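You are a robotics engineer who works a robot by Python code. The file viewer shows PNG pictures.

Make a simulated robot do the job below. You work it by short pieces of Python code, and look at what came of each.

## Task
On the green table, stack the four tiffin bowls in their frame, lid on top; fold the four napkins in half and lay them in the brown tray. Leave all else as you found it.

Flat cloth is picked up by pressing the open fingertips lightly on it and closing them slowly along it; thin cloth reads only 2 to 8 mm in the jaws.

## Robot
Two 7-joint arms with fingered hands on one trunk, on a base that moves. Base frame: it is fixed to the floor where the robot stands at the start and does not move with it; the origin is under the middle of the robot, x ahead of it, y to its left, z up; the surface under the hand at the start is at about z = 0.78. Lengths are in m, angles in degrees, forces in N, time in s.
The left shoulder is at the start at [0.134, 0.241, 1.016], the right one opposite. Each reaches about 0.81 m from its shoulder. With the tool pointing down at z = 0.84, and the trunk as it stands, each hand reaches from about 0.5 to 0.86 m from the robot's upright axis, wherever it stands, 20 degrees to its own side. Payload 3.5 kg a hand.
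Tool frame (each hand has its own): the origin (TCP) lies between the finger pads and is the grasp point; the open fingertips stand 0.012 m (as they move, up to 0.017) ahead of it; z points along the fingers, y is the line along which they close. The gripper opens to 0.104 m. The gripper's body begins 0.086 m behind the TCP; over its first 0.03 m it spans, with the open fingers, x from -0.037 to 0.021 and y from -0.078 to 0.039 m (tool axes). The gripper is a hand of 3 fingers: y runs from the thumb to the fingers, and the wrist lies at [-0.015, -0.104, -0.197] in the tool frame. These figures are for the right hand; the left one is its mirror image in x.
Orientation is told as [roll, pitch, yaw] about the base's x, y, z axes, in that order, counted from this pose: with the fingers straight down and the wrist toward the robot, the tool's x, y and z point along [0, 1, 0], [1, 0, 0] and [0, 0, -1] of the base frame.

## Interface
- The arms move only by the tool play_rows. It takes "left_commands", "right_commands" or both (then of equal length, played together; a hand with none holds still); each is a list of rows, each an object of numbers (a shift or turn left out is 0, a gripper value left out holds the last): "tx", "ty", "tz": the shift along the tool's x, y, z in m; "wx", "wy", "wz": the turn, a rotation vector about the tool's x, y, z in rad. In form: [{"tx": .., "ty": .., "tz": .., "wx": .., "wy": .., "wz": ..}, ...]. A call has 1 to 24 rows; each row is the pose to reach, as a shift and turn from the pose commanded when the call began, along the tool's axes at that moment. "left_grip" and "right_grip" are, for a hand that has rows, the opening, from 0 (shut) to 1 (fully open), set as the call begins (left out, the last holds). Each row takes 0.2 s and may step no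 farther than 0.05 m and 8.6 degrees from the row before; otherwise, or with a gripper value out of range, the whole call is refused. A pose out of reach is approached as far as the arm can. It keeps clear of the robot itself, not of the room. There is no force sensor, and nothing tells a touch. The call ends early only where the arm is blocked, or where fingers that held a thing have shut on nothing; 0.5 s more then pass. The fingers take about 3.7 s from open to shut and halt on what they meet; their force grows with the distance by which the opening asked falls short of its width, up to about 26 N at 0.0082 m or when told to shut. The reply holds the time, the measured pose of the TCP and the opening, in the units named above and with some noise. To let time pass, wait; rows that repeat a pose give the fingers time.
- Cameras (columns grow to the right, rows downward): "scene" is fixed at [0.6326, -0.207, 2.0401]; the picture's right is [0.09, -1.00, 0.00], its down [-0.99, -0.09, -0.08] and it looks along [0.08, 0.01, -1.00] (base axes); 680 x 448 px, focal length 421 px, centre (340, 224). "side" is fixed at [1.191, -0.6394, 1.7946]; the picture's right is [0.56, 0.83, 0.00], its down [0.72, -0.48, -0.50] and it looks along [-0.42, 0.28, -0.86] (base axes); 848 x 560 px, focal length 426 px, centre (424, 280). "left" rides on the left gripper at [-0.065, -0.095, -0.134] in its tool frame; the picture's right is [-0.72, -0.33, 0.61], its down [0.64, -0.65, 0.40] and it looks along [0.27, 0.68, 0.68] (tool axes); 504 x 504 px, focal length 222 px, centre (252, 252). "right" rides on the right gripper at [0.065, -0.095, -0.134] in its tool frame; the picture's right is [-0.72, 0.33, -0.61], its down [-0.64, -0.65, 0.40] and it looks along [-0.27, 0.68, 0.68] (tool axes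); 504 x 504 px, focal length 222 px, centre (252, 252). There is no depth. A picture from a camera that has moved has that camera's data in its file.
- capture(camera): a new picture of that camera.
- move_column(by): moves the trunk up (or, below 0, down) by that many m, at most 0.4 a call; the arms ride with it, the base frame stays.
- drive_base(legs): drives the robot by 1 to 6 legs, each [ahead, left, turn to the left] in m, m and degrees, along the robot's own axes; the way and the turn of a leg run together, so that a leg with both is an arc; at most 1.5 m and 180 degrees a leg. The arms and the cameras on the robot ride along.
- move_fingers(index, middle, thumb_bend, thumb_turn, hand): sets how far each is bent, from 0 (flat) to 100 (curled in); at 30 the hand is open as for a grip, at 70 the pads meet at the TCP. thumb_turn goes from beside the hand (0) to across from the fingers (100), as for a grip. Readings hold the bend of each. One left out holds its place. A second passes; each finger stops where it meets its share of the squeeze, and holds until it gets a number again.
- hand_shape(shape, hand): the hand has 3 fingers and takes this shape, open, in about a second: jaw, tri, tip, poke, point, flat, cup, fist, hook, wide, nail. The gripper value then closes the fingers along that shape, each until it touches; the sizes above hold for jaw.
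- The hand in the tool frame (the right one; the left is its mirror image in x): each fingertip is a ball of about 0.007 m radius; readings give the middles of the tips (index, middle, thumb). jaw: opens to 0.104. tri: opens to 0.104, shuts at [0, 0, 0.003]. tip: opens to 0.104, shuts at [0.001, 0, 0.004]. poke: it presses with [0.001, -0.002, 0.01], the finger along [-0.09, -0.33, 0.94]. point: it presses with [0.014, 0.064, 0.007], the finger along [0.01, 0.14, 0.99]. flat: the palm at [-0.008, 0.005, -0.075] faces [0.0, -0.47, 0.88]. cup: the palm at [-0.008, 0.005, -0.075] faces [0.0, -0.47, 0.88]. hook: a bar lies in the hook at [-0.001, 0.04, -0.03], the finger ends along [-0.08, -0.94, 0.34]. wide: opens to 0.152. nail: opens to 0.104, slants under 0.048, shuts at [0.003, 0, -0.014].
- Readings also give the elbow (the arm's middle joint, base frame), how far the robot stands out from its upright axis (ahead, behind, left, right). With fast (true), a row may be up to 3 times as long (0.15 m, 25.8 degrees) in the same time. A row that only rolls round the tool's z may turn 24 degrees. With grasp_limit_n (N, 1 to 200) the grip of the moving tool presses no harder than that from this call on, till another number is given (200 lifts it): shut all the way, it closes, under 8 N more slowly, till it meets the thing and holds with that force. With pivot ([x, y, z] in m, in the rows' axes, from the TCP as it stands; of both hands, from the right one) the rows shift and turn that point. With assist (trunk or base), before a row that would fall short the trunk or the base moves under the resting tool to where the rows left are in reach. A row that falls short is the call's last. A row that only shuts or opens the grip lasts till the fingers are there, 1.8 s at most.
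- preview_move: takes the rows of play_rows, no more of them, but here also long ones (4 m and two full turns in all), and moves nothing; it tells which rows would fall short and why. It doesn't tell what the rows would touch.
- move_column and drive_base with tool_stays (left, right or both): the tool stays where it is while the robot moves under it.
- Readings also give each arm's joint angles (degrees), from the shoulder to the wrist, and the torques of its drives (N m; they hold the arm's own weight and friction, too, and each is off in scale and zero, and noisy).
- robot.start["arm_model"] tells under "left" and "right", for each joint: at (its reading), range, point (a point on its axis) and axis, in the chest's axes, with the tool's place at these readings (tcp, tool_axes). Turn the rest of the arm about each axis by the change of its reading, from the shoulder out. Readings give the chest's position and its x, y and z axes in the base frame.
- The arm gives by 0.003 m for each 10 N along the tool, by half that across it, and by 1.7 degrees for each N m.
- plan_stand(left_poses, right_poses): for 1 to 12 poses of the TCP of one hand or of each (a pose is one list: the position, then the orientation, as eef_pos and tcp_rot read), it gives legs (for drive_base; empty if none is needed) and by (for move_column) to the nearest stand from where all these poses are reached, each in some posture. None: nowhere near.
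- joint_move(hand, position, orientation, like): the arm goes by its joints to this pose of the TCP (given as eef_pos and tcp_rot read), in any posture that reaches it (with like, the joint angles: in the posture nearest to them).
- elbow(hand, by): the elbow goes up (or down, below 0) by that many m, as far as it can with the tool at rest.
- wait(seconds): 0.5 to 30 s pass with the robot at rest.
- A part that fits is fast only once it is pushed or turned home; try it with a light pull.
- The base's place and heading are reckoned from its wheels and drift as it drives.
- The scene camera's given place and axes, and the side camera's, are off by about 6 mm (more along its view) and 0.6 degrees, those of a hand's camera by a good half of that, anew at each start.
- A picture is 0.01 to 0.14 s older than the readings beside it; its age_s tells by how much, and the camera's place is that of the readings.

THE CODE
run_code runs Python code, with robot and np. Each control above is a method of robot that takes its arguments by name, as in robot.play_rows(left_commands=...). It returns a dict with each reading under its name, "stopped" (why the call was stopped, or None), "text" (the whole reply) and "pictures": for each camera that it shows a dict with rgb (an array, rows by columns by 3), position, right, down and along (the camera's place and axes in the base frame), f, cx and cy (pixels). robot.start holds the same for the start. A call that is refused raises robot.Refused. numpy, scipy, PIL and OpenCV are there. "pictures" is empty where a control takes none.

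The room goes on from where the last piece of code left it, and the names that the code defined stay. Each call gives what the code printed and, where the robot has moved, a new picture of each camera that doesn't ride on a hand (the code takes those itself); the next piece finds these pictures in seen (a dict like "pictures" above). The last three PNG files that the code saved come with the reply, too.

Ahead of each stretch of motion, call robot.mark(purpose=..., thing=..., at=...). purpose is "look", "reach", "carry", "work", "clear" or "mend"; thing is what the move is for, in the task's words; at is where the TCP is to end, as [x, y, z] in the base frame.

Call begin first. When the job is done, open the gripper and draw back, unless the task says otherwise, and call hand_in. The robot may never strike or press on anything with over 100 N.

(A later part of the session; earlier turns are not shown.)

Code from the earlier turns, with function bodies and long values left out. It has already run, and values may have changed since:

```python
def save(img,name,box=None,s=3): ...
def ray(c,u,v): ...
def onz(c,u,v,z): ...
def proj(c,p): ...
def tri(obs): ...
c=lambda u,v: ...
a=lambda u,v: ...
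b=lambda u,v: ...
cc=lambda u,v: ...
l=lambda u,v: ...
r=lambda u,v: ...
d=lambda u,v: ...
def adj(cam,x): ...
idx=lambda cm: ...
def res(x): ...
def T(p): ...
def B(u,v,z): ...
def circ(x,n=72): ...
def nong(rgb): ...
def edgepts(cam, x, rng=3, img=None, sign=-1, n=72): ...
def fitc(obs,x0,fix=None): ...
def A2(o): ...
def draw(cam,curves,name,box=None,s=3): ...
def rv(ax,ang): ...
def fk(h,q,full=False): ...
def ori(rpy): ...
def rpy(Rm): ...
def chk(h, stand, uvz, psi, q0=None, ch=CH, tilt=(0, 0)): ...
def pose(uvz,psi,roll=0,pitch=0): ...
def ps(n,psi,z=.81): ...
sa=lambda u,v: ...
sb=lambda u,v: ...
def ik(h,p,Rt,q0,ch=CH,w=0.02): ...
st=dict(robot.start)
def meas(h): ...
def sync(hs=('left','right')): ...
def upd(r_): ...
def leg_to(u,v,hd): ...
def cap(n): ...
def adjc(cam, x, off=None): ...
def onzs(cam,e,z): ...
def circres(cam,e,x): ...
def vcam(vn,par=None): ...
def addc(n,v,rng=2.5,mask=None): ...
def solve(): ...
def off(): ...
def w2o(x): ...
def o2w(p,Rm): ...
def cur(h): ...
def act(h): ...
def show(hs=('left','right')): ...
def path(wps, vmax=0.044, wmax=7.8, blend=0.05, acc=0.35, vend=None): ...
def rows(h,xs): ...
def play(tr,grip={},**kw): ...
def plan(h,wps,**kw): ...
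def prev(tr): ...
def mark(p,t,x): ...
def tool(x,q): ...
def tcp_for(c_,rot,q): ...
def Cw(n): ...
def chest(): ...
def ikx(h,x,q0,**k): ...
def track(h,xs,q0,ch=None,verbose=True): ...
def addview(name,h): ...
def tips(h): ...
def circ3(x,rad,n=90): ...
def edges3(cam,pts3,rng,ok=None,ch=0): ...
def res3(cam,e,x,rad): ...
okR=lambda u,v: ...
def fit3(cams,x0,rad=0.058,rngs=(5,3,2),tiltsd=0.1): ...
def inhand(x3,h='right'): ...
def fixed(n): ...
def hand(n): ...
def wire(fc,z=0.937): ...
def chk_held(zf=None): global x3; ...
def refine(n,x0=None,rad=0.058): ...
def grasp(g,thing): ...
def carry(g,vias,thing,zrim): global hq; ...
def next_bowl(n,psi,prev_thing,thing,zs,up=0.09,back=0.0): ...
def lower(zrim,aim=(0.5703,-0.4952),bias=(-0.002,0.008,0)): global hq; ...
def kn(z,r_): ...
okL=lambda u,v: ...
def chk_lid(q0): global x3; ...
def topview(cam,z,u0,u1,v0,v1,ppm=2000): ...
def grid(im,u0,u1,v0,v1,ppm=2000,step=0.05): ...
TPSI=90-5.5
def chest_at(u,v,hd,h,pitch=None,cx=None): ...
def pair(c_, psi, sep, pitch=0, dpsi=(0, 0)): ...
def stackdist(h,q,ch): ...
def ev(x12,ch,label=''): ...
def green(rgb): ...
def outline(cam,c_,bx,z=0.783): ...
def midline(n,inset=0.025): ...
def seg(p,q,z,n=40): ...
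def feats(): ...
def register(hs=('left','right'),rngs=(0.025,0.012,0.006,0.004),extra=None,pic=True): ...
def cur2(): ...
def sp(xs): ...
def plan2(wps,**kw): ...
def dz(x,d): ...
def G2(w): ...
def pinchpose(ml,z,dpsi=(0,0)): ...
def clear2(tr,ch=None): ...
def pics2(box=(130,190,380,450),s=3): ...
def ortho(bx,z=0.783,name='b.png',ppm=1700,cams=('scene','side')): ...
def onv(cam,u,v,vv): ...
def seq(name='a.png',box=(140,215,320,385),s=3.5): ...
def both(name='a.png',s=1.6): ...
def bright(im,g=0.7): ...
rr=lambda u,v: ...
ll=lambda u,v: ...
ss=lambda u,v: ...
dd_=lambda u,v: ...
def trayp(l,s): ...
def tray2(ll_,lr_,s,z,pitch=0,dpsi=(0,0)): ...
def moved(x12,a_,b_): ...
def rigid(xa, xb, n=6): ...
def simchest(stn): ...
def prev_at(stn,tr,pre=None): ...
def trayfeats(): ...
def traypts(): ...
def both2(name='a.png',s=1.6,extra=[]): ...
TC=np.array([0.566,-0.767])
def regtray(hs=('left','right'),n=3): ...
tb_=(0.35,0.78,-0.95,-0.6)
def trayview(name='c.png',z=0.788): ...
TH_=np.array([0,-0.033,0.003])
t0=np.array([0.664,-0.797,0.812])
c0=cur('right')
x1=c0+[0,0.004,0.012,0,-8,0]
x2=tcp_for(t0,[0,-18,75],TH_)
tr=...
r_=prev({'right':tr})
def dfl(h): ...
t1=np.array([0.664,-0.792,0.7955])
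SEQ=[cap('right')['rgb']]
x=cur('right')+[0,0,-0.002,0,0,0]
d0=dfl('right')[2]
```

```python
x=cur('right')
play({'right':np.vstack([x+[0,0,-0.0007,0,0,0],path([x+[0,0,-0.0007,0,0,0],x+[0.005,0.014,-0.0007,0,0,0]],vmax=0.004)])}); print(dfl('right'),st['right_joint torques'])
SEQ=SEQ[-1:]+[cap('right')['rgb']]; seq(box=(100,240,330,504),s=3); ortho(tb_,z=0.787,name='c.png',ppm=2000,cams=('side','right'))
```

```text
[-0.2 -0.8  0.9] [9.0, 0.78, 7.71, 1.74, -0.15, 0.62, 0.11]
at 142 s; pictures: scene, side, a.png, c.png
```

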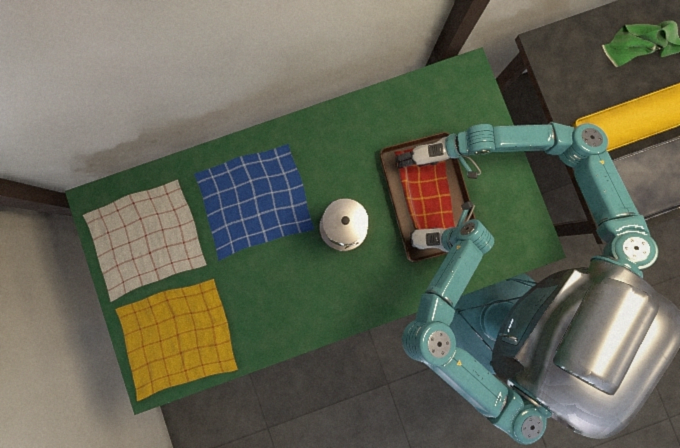

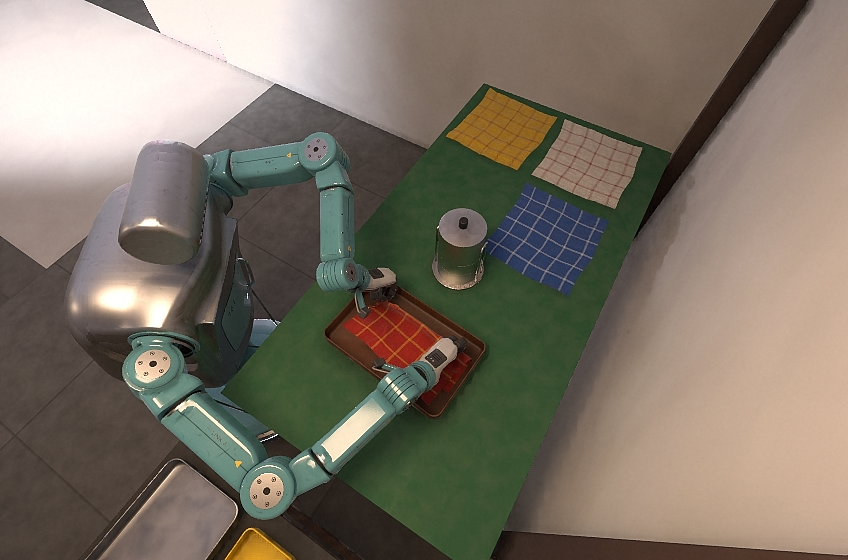

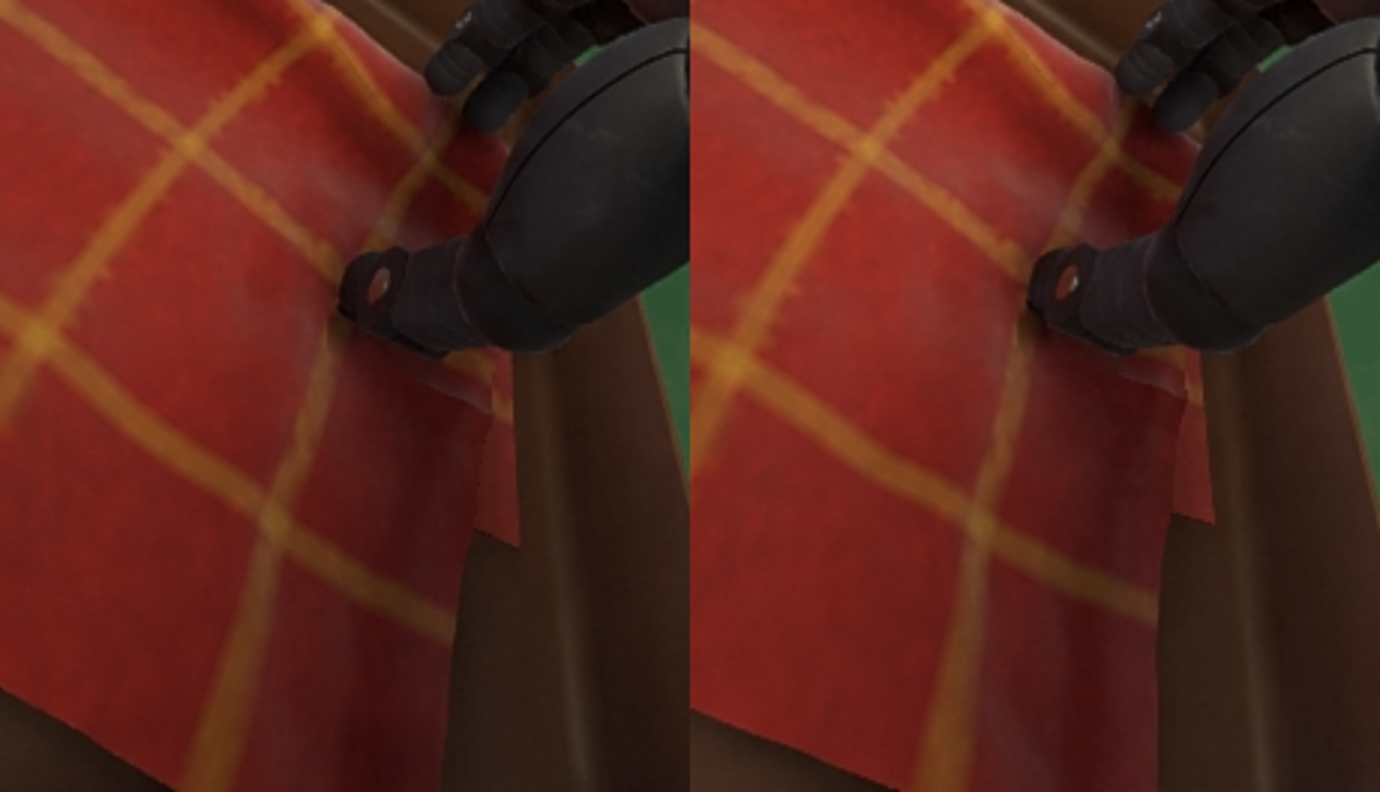

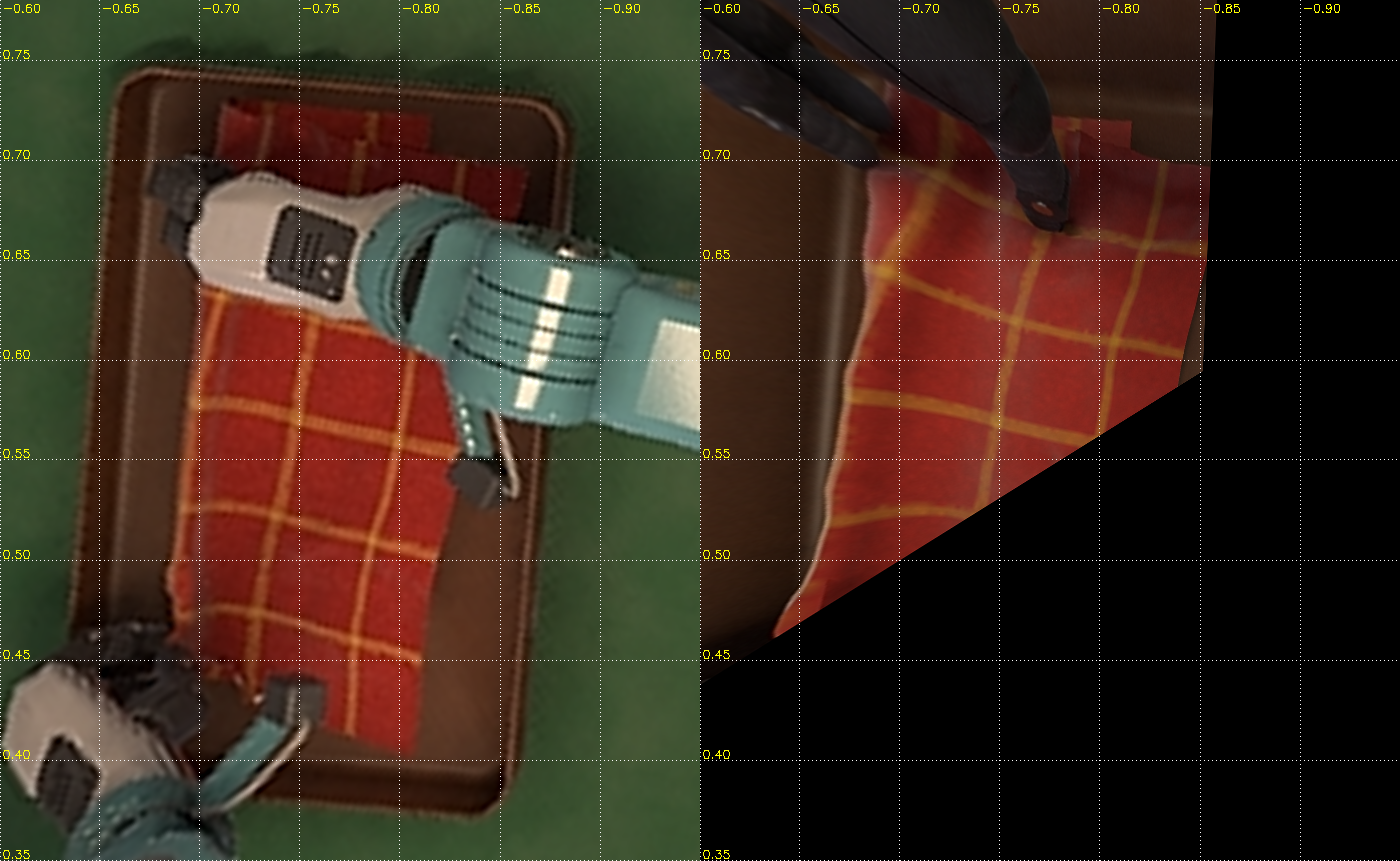

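```python
ROT=[0,-7,66]
c0=cur('right'); t0=np.array([0.680,-0.850,0.7922]); x=tcp_for(t0,ROT,TH_)
mark('mend','red napkin',x)
tr=plan('right',[c0+[0,0,0.02,0,0,0],x+[0,0,0.02,0,0,0],x],blend=0.012,vmax=0.018,vend=0.08,wmax=5)
r_=prev({'right':tr})
if 'every row' in r_['text']:
    play({'right':tr}); print(dfl('right'),st['right_joint torques'],tool(act('right'),st['right_fingertips'][2]))
    SEQ=[cap('right')['rgb']]; seq(box=(100,240,330,504),s=3); ortho(tb_,z=0.787,name='c.png',ppm=2000,cams=('side','right'))
```

```text
14 rows; every row is in reach
right fingertips at the last pose, as now bent (base frame): [[0.963, -0.419, 0.799], [0.98, -0.418, 0.8], [0.969, -0.483, 0.793]]
[ 0.4 -0.7  1.2] [8.25, 0.83, 8.26, 1.68, -0.13, 0.53, 0.09] [ 0.6804 -0.8511  0.7939]
at 145 s; pictures: scene, side, a.png, c.png
```

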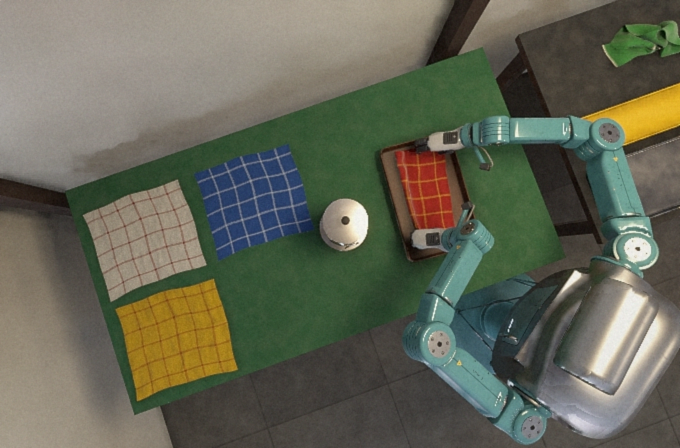

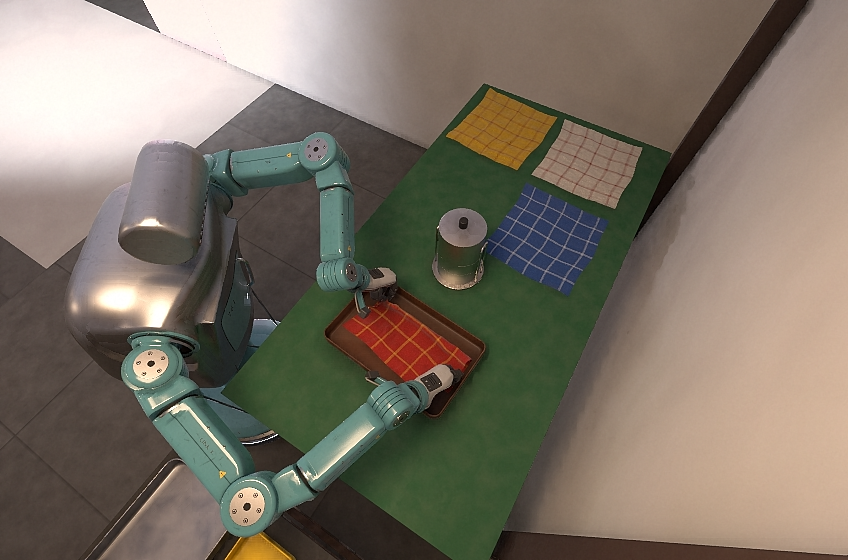

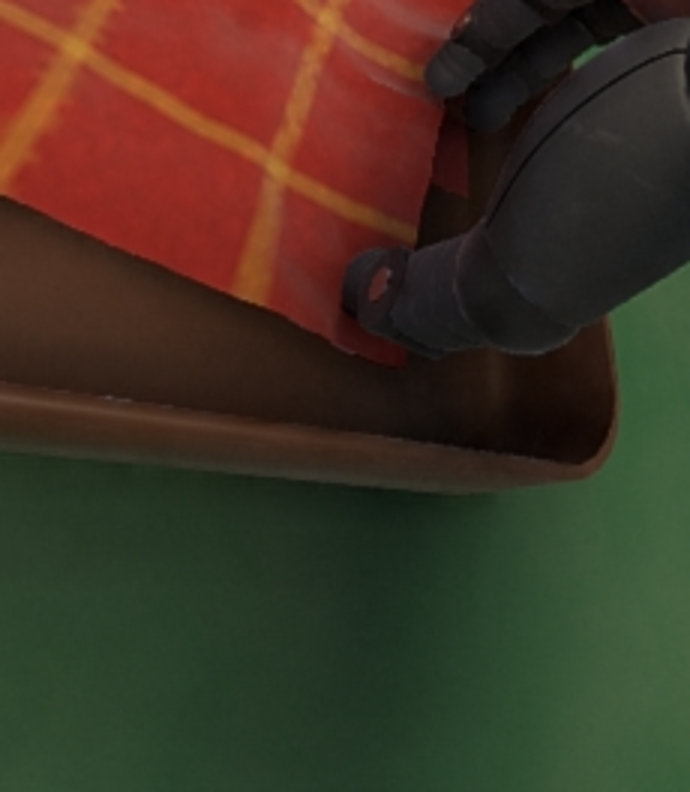

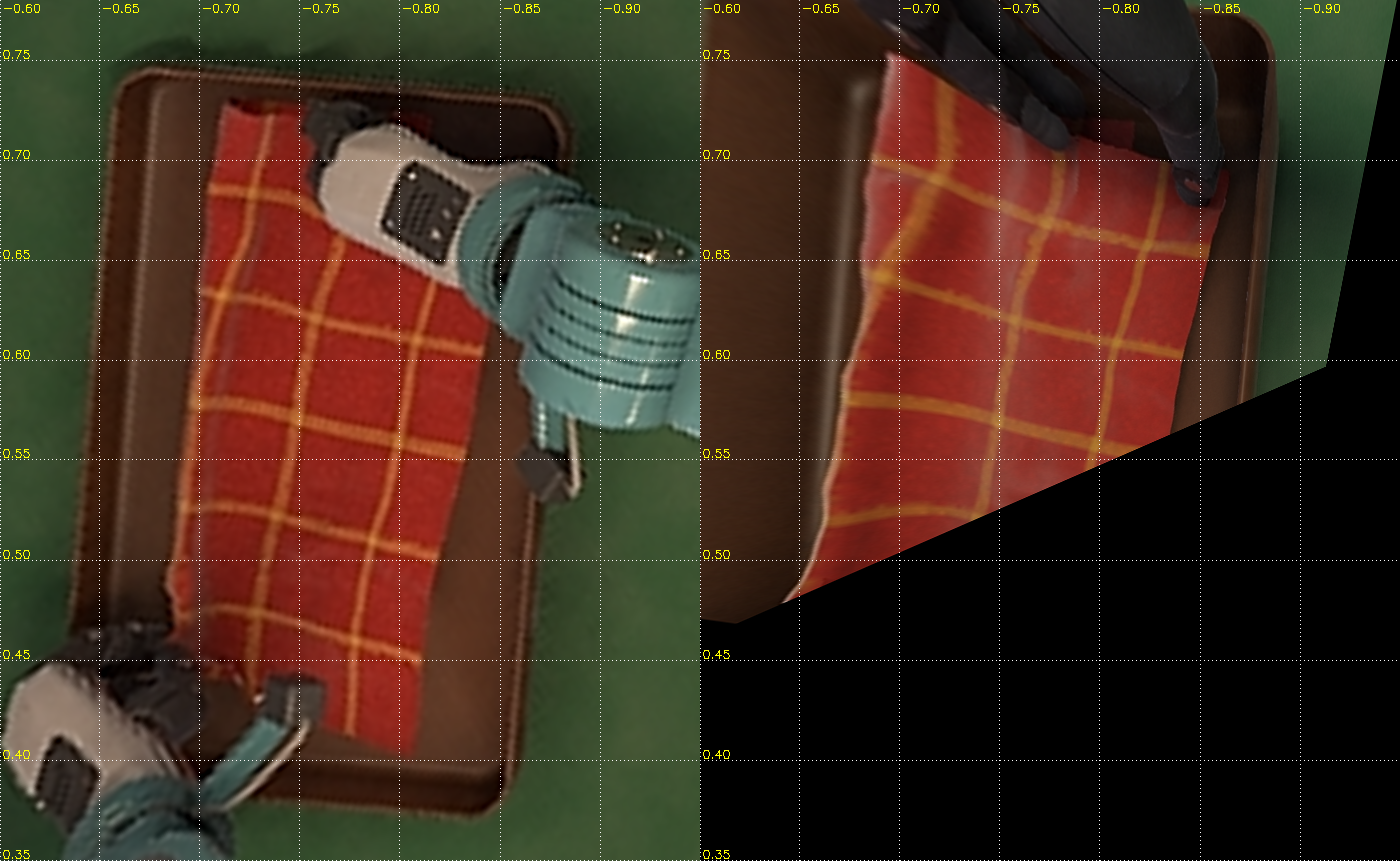

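```python
import inspect
show()
print(tb_, TH_, ROT, TC, TPSI)
```

```text
left act [ 0.4576 -0.7006  0.8168  0.1     4.8    74.3151] cmd [ 0.4579 -0.7003  0.816 ] open 0.0 q [123.4, 2.1, -105.0, 94.9, 79.9, -96.3, 131.8]
right act [ 0.6935 -0.8211  0.8004 -0.2    -7.1    66.2151] cmd [ 0.6932 -0.8204  0.7992] open 0.0498 q [90.5, 52.2, -70.7, 92.9, 74.2, -51.6, 7.1]
t 145.1 chest [0.4807, -0.7972, 1.0235] [0.5038, 0.8034, -0.3173]
(0.35, 0.78, -0.95, -0.6) [ 0.    -0.033  0.003] [0, -7, 66] [ 0.566 -0.767] 84.5
at 145 s; pictures: none, as the robot has not moved
```

```python
ortho(tb_,z=0.787,cams=('side','right'))
both('a.png')
c=cap('side'); save(c['rgb'],'c.png',s=1.5)
```

```text
at 145 s; pictures: b.png, a.png, c.png
```

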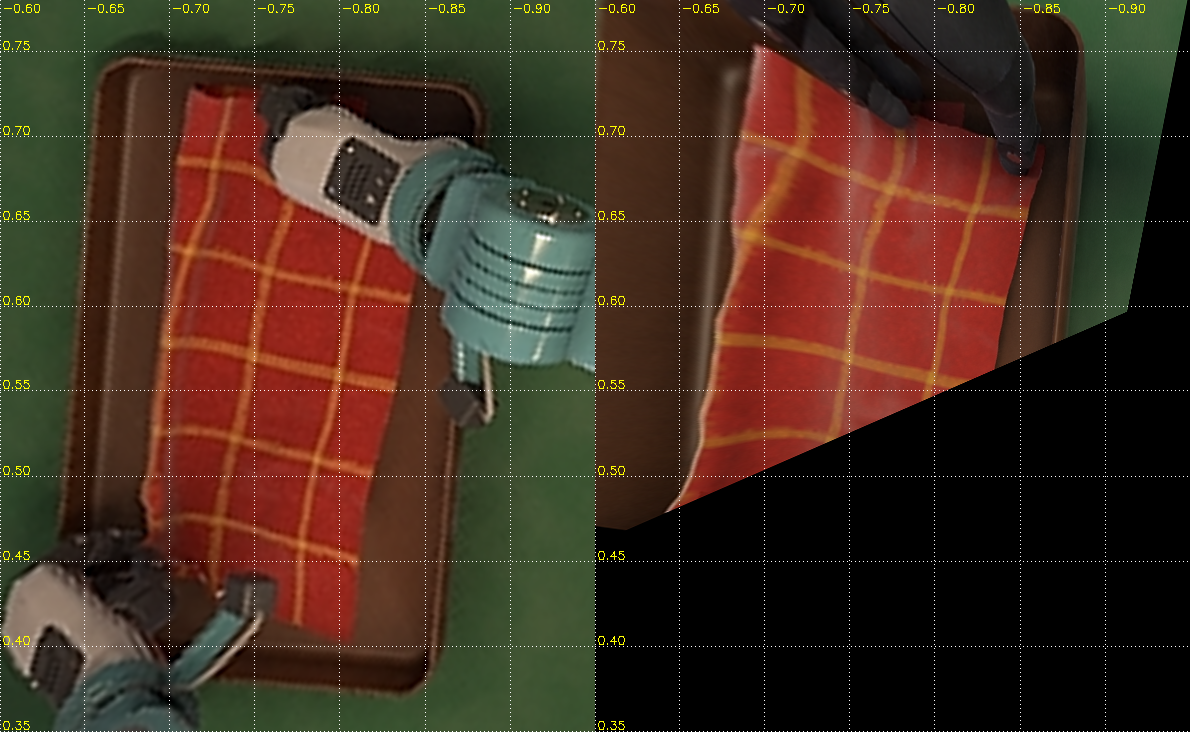

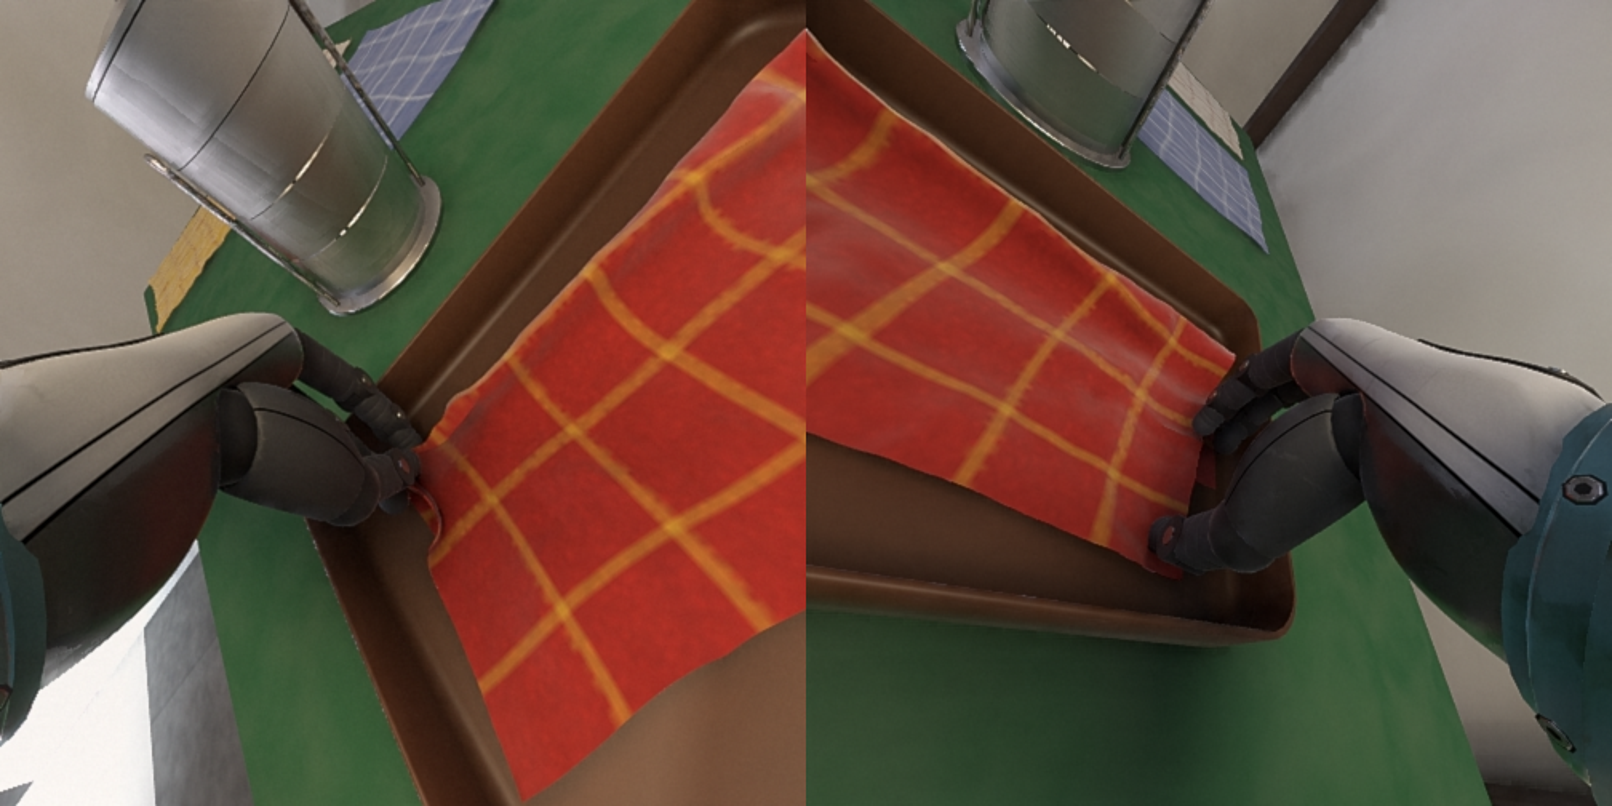

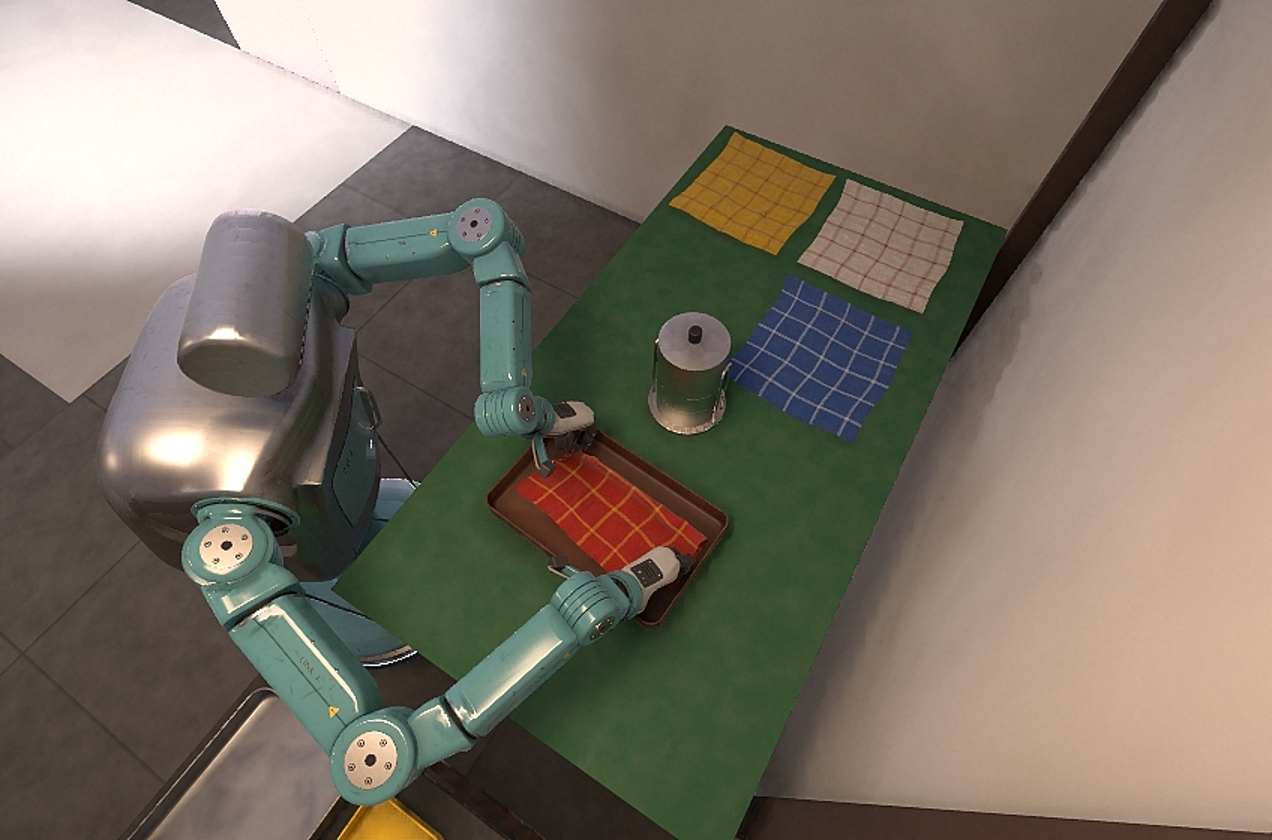

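```python
tip=np.array([0.688,-0.833,0.794])
x=np.r_[tcp_for(tip,ROT,TH_)[:3],ROT]
print(x,cur('right'))
mark('work','red napkin',x[:3])
tr=plan('right',[x],vmax=0.004)
print(type(tr))
SEQ=[hand('right')]
play(tr if isinstance(tr,dict) else {'right':tr})
SEQ.append(hand('right'))
show()
ortho(tb_,z=0.787,cams=('side','right'))
both('a.png')
```

```text
[ 0.7012 -0.8034  0.801   0.     -7.     66.    ] [ 0.6932 -0.8204  0.7992  0.     -7.     66.    ]
<class 'numpy.ndarray'>
left act [ 0.4577 -0.7006  0.8167  0.1     4.8    74.3151] cmd [ 0.4579 -0.7003  0.816 ] open 0.0 q [123.4, 2.1, -104.9, 94.9, 79.9, -96.3, 131.8]
right act [ 0.7016 -0.8044  0.8012 -0.2    -7.     66.2151] cmd [ 0.7012 -0.8034  0.801 ] open 0.0502 q [91.3, 48.6, -70.6, 88.6, 74.3, -52.0, 5.9]
t 147.0 chest [0.4808, -0.797, 1.0235] [0.5038, 0.8034, -0.3175]
at 147 s; pictures: scene, side, b.png, a.png
```

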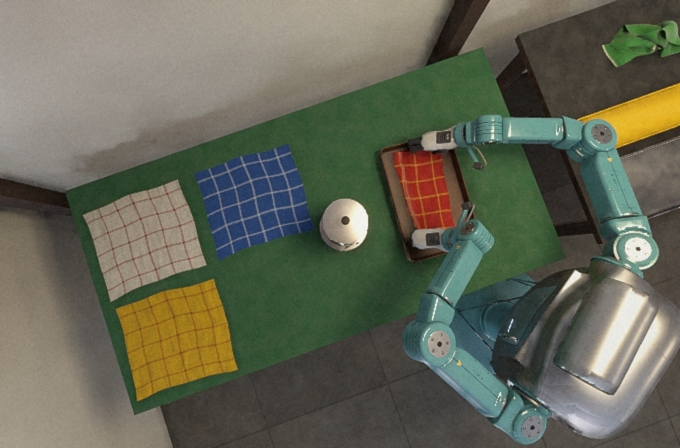

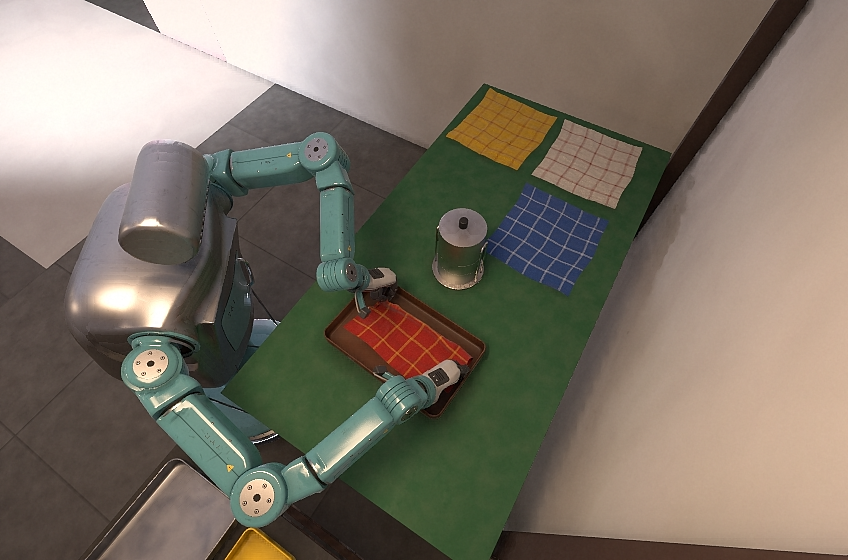

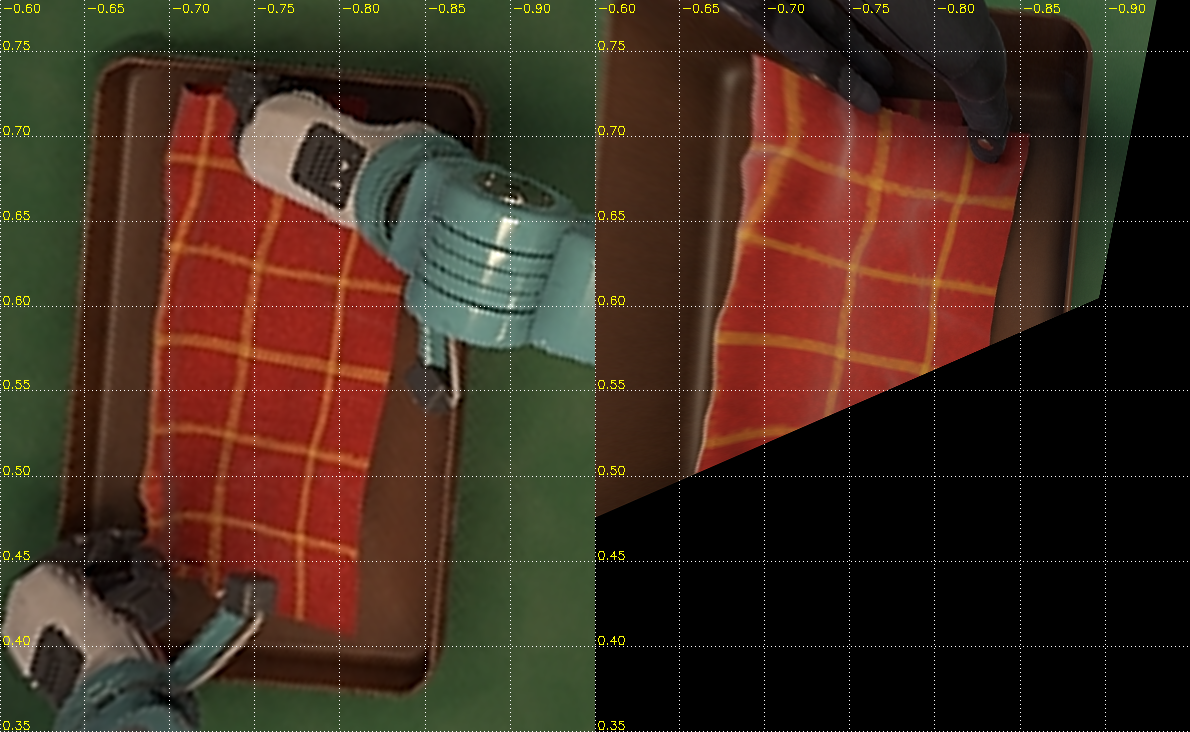

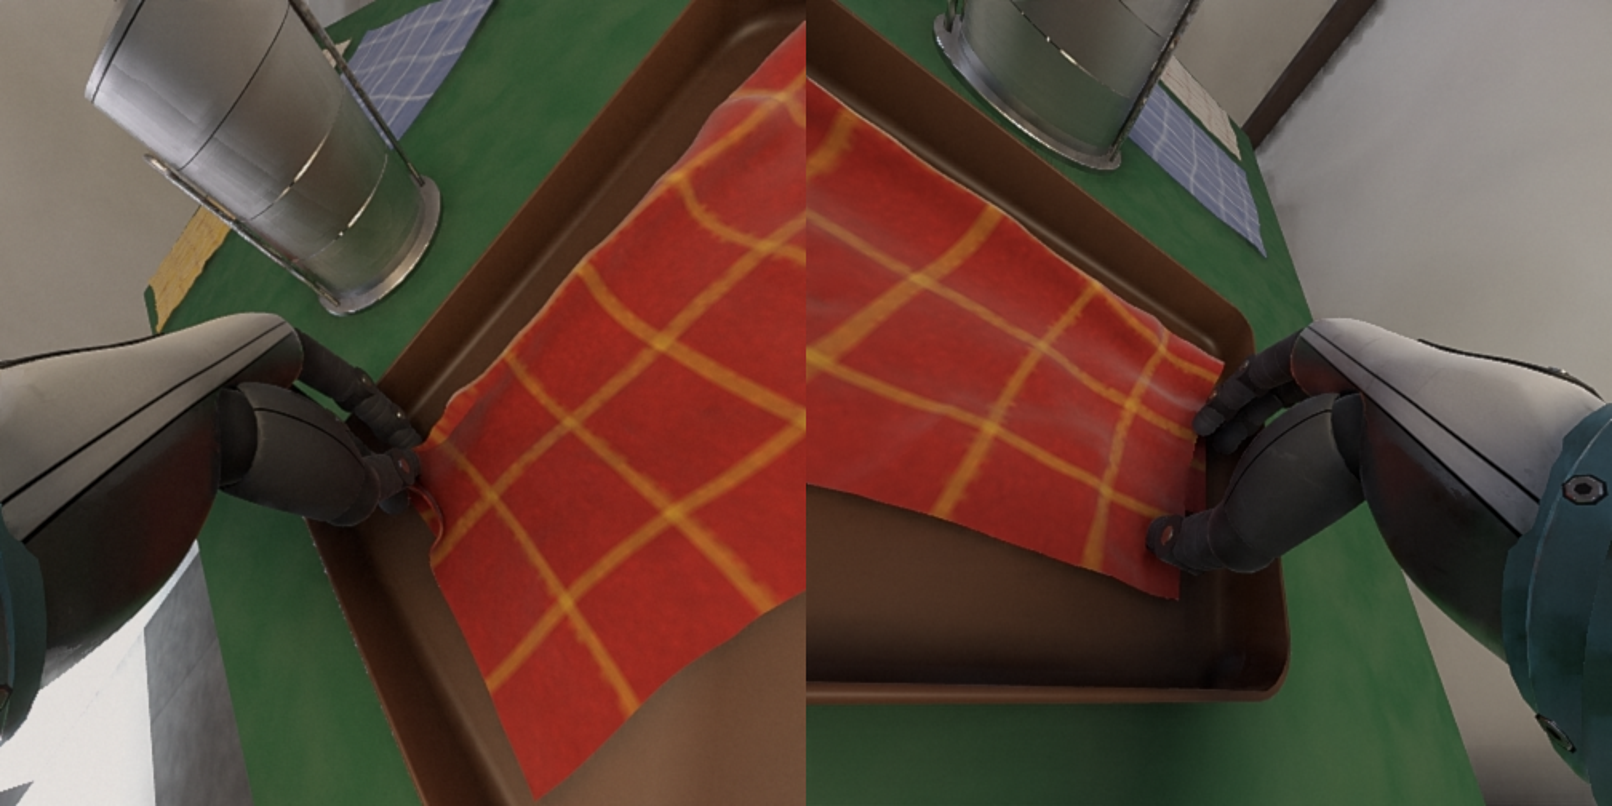

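```python
x0=np.r_[tcp_for(np.array([0.688,-0.833,0.7926]),ROT,TH_)[:3],ROT]
x=np.r_[tcp_for(np.array([0.697,-0.818,0.7926]),ROT,TH_)[:3],ROT]
mark('work','red napkin',x[:3])
tr=plan('right',[x0,x],vmax=0.004,blend=0.0005)
play({'right':tr})
SEQ.append(hand('right'))
show()
ortho((0.58,0.78,-0.92,-0.66),z=0.787,cams=('side','right'),ppm=2800)
both('a.png')
```

```text
left act [ 0.4577 -0.7005  0.8166  0.1     4.8    74.3151] cmd [ 0.4579 -0.7003  0.816 ] open 0.0 q [123.4, 2.1, -104.9, 94.9, 79.9, -96.3, 131.8]
right act [ 0.71   -0.7889  0.8005 -0.2    -7.     66.2151] cmd [ 0.7102 -0.7884  0.7996] open 0.0505 q [92.0, 45.1, -70.6, 83.9, 74.5, -52.2, 4.1]
t 148.8 chest [0.4808, -0.797, 1.0235] [0.5038, 0.8034, -0.3175]
at 149 s; pictures: scene, side, b.png, a.png
```

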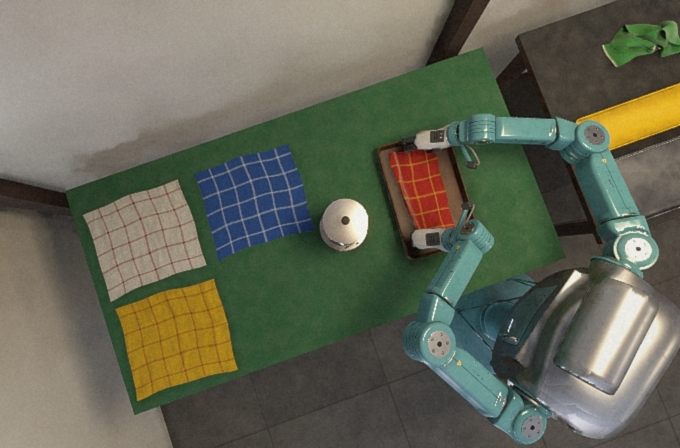

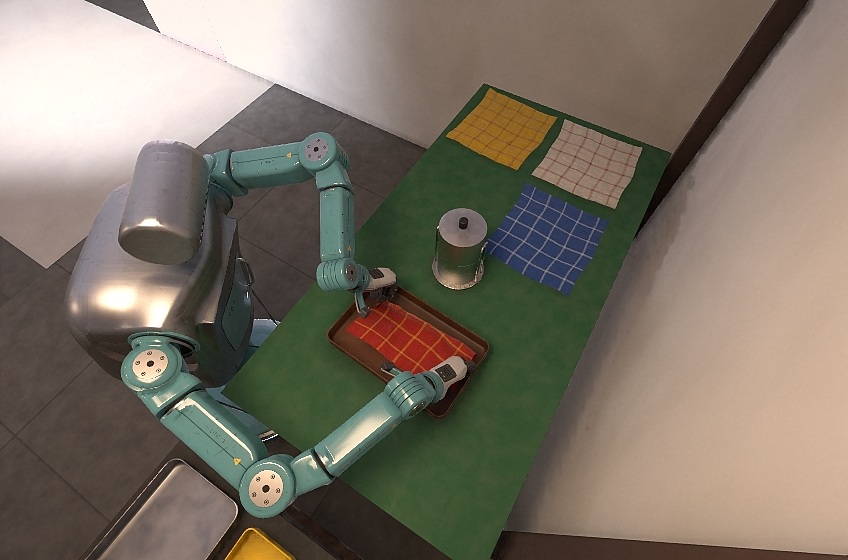

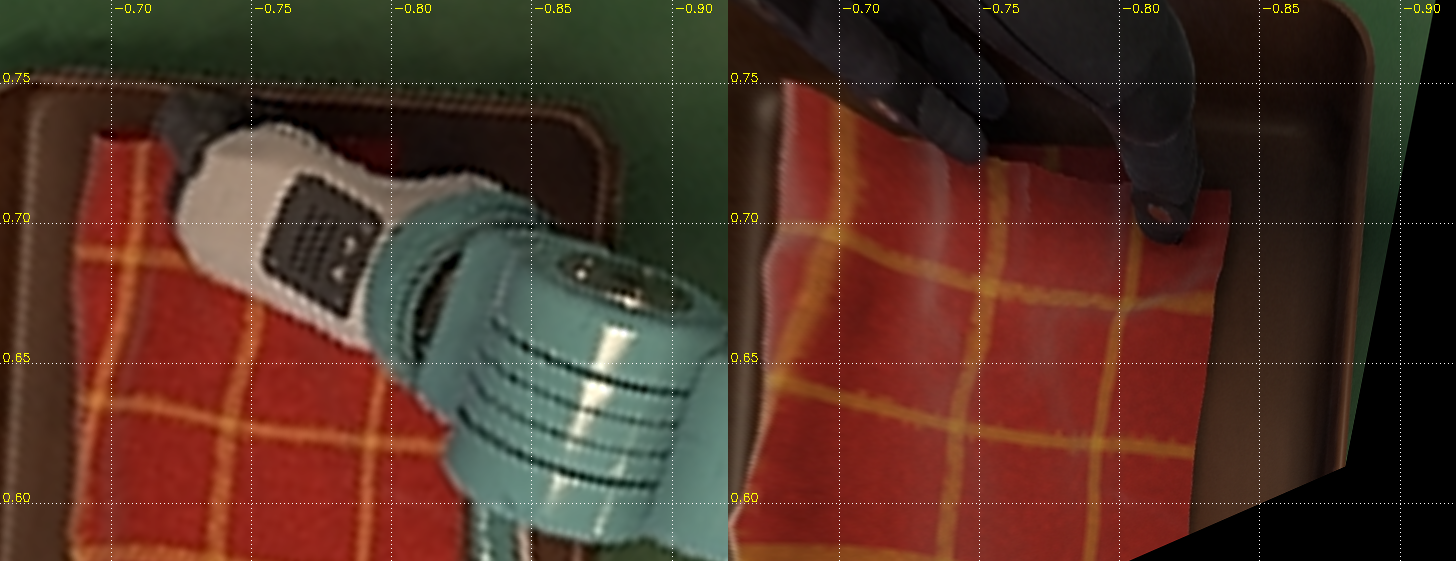

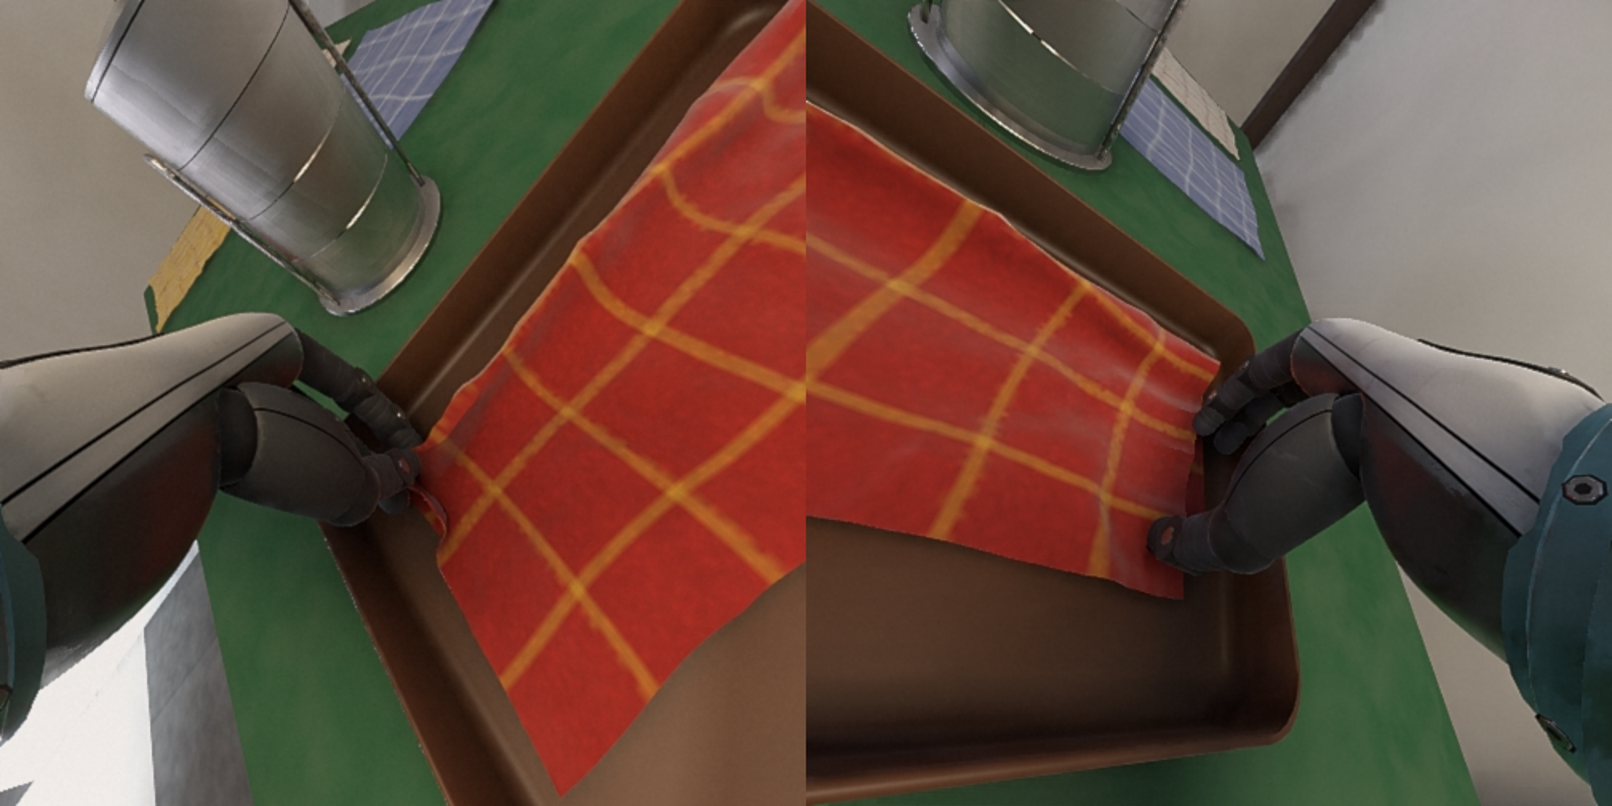

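```python
print([k for k in st.keys()])
print(st['text'][:2500])
c=hand('right'); save(bright(c['rgb'],0.55),'a.png',box=(200,180,340,400),s=5)
ortho((0.35,0.80,-0.95,-0.6),z=0.814,cams=('scene','side'),ppm=1900)
```

```text
['stopped', 'text', 'time_s', 'left_eef_pos', 'left_tcp_rot', 'left_opening', 'left_shape', 'left_bend', 'left_fingertips', 'left_joint angles', 'left_joint torques', 'left_elbow', 'right_eef_pos', 'right_tcp_rot', 'right_opening', 'right_shape', 'right_bend', 'right_fingertips', 'right_joint angles', 'right_joint torques', 'right_elbow', 'trunk travel left (down, up)', 'robot x, y, heading', 'stands out', 'chest position', 'chest axes', 'pictures', 'arm_model', "right joints allow a turn about the tool's z of", "left joints allow a turn about the tool's z of", 'stopped in row 3 (right hand)', 'stopped in row 6 (right hand)']
time_s: 148.8
left_eef_pos: [0.7049, -0.4394, 0.8166]
left_tcp_rot: [0.1, 4.8, 98.9]
left_opening: 0.0
left_shape: jaw
left_bend: [65.0, 74.0, 75.0, 100.0]
left_fingertips: [[-0.0071, 0.013, 0.0047], [0.011, -0.0082, 0.0], [-0.0018, 0.0037, -0.0015]]
left_joint angles: [123.4, 2.1, -104.9, 94.9, 79.9, -96.3, 131.8]
left_joint torques: [13.92, 0.49, 5.83, -1.22, -0.38, -0.42, 0.1]
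left_elbow: [0.457, -0.413, 1.088]
right_eef_pos: [0.9711, -0.4148, 0.8005]
right_tcp_rot: [-0.2, -7.0, 90.8]
right_opening: 0.0505
right_shape: wide
right_bend: [50.0, 51.0, 50.0, 100.0]
right_fingertips: [[0.0058, 0.0325, 0.004], [-0.0109, 0.0323, 0.0045], [-0.0001, -0.0333, 0.0024]]
right_joint angles: [92.0, 45.1, -70.6, 83.9, 74.5, -52.2, 4.1]
right_joint torques: [9.8, 0.72, 8.98, 1.56, -0.27, 0.88, 0.17]
right_elbow: [0.979, -0.821, 0.96]
right joints allow a turn about the tool's z of: [140.0, -60.0]
trunk travel left (down, up): [-0.117, 0.637]
robot x, y, heading: [0.4153, -0.8928, 57.8]
stands out: [0.76, 0.24, 0.3, 0.51]
chest position: [0.4808, -0.797, 1.0235]
chest axes: [[0.5038, 0.8034, -0.3175], [-0.8472, 0.5313, -0.0001], [0.1686, 0.269, 0.9483]]
at 149 s; pictures: a.png, b.png
```

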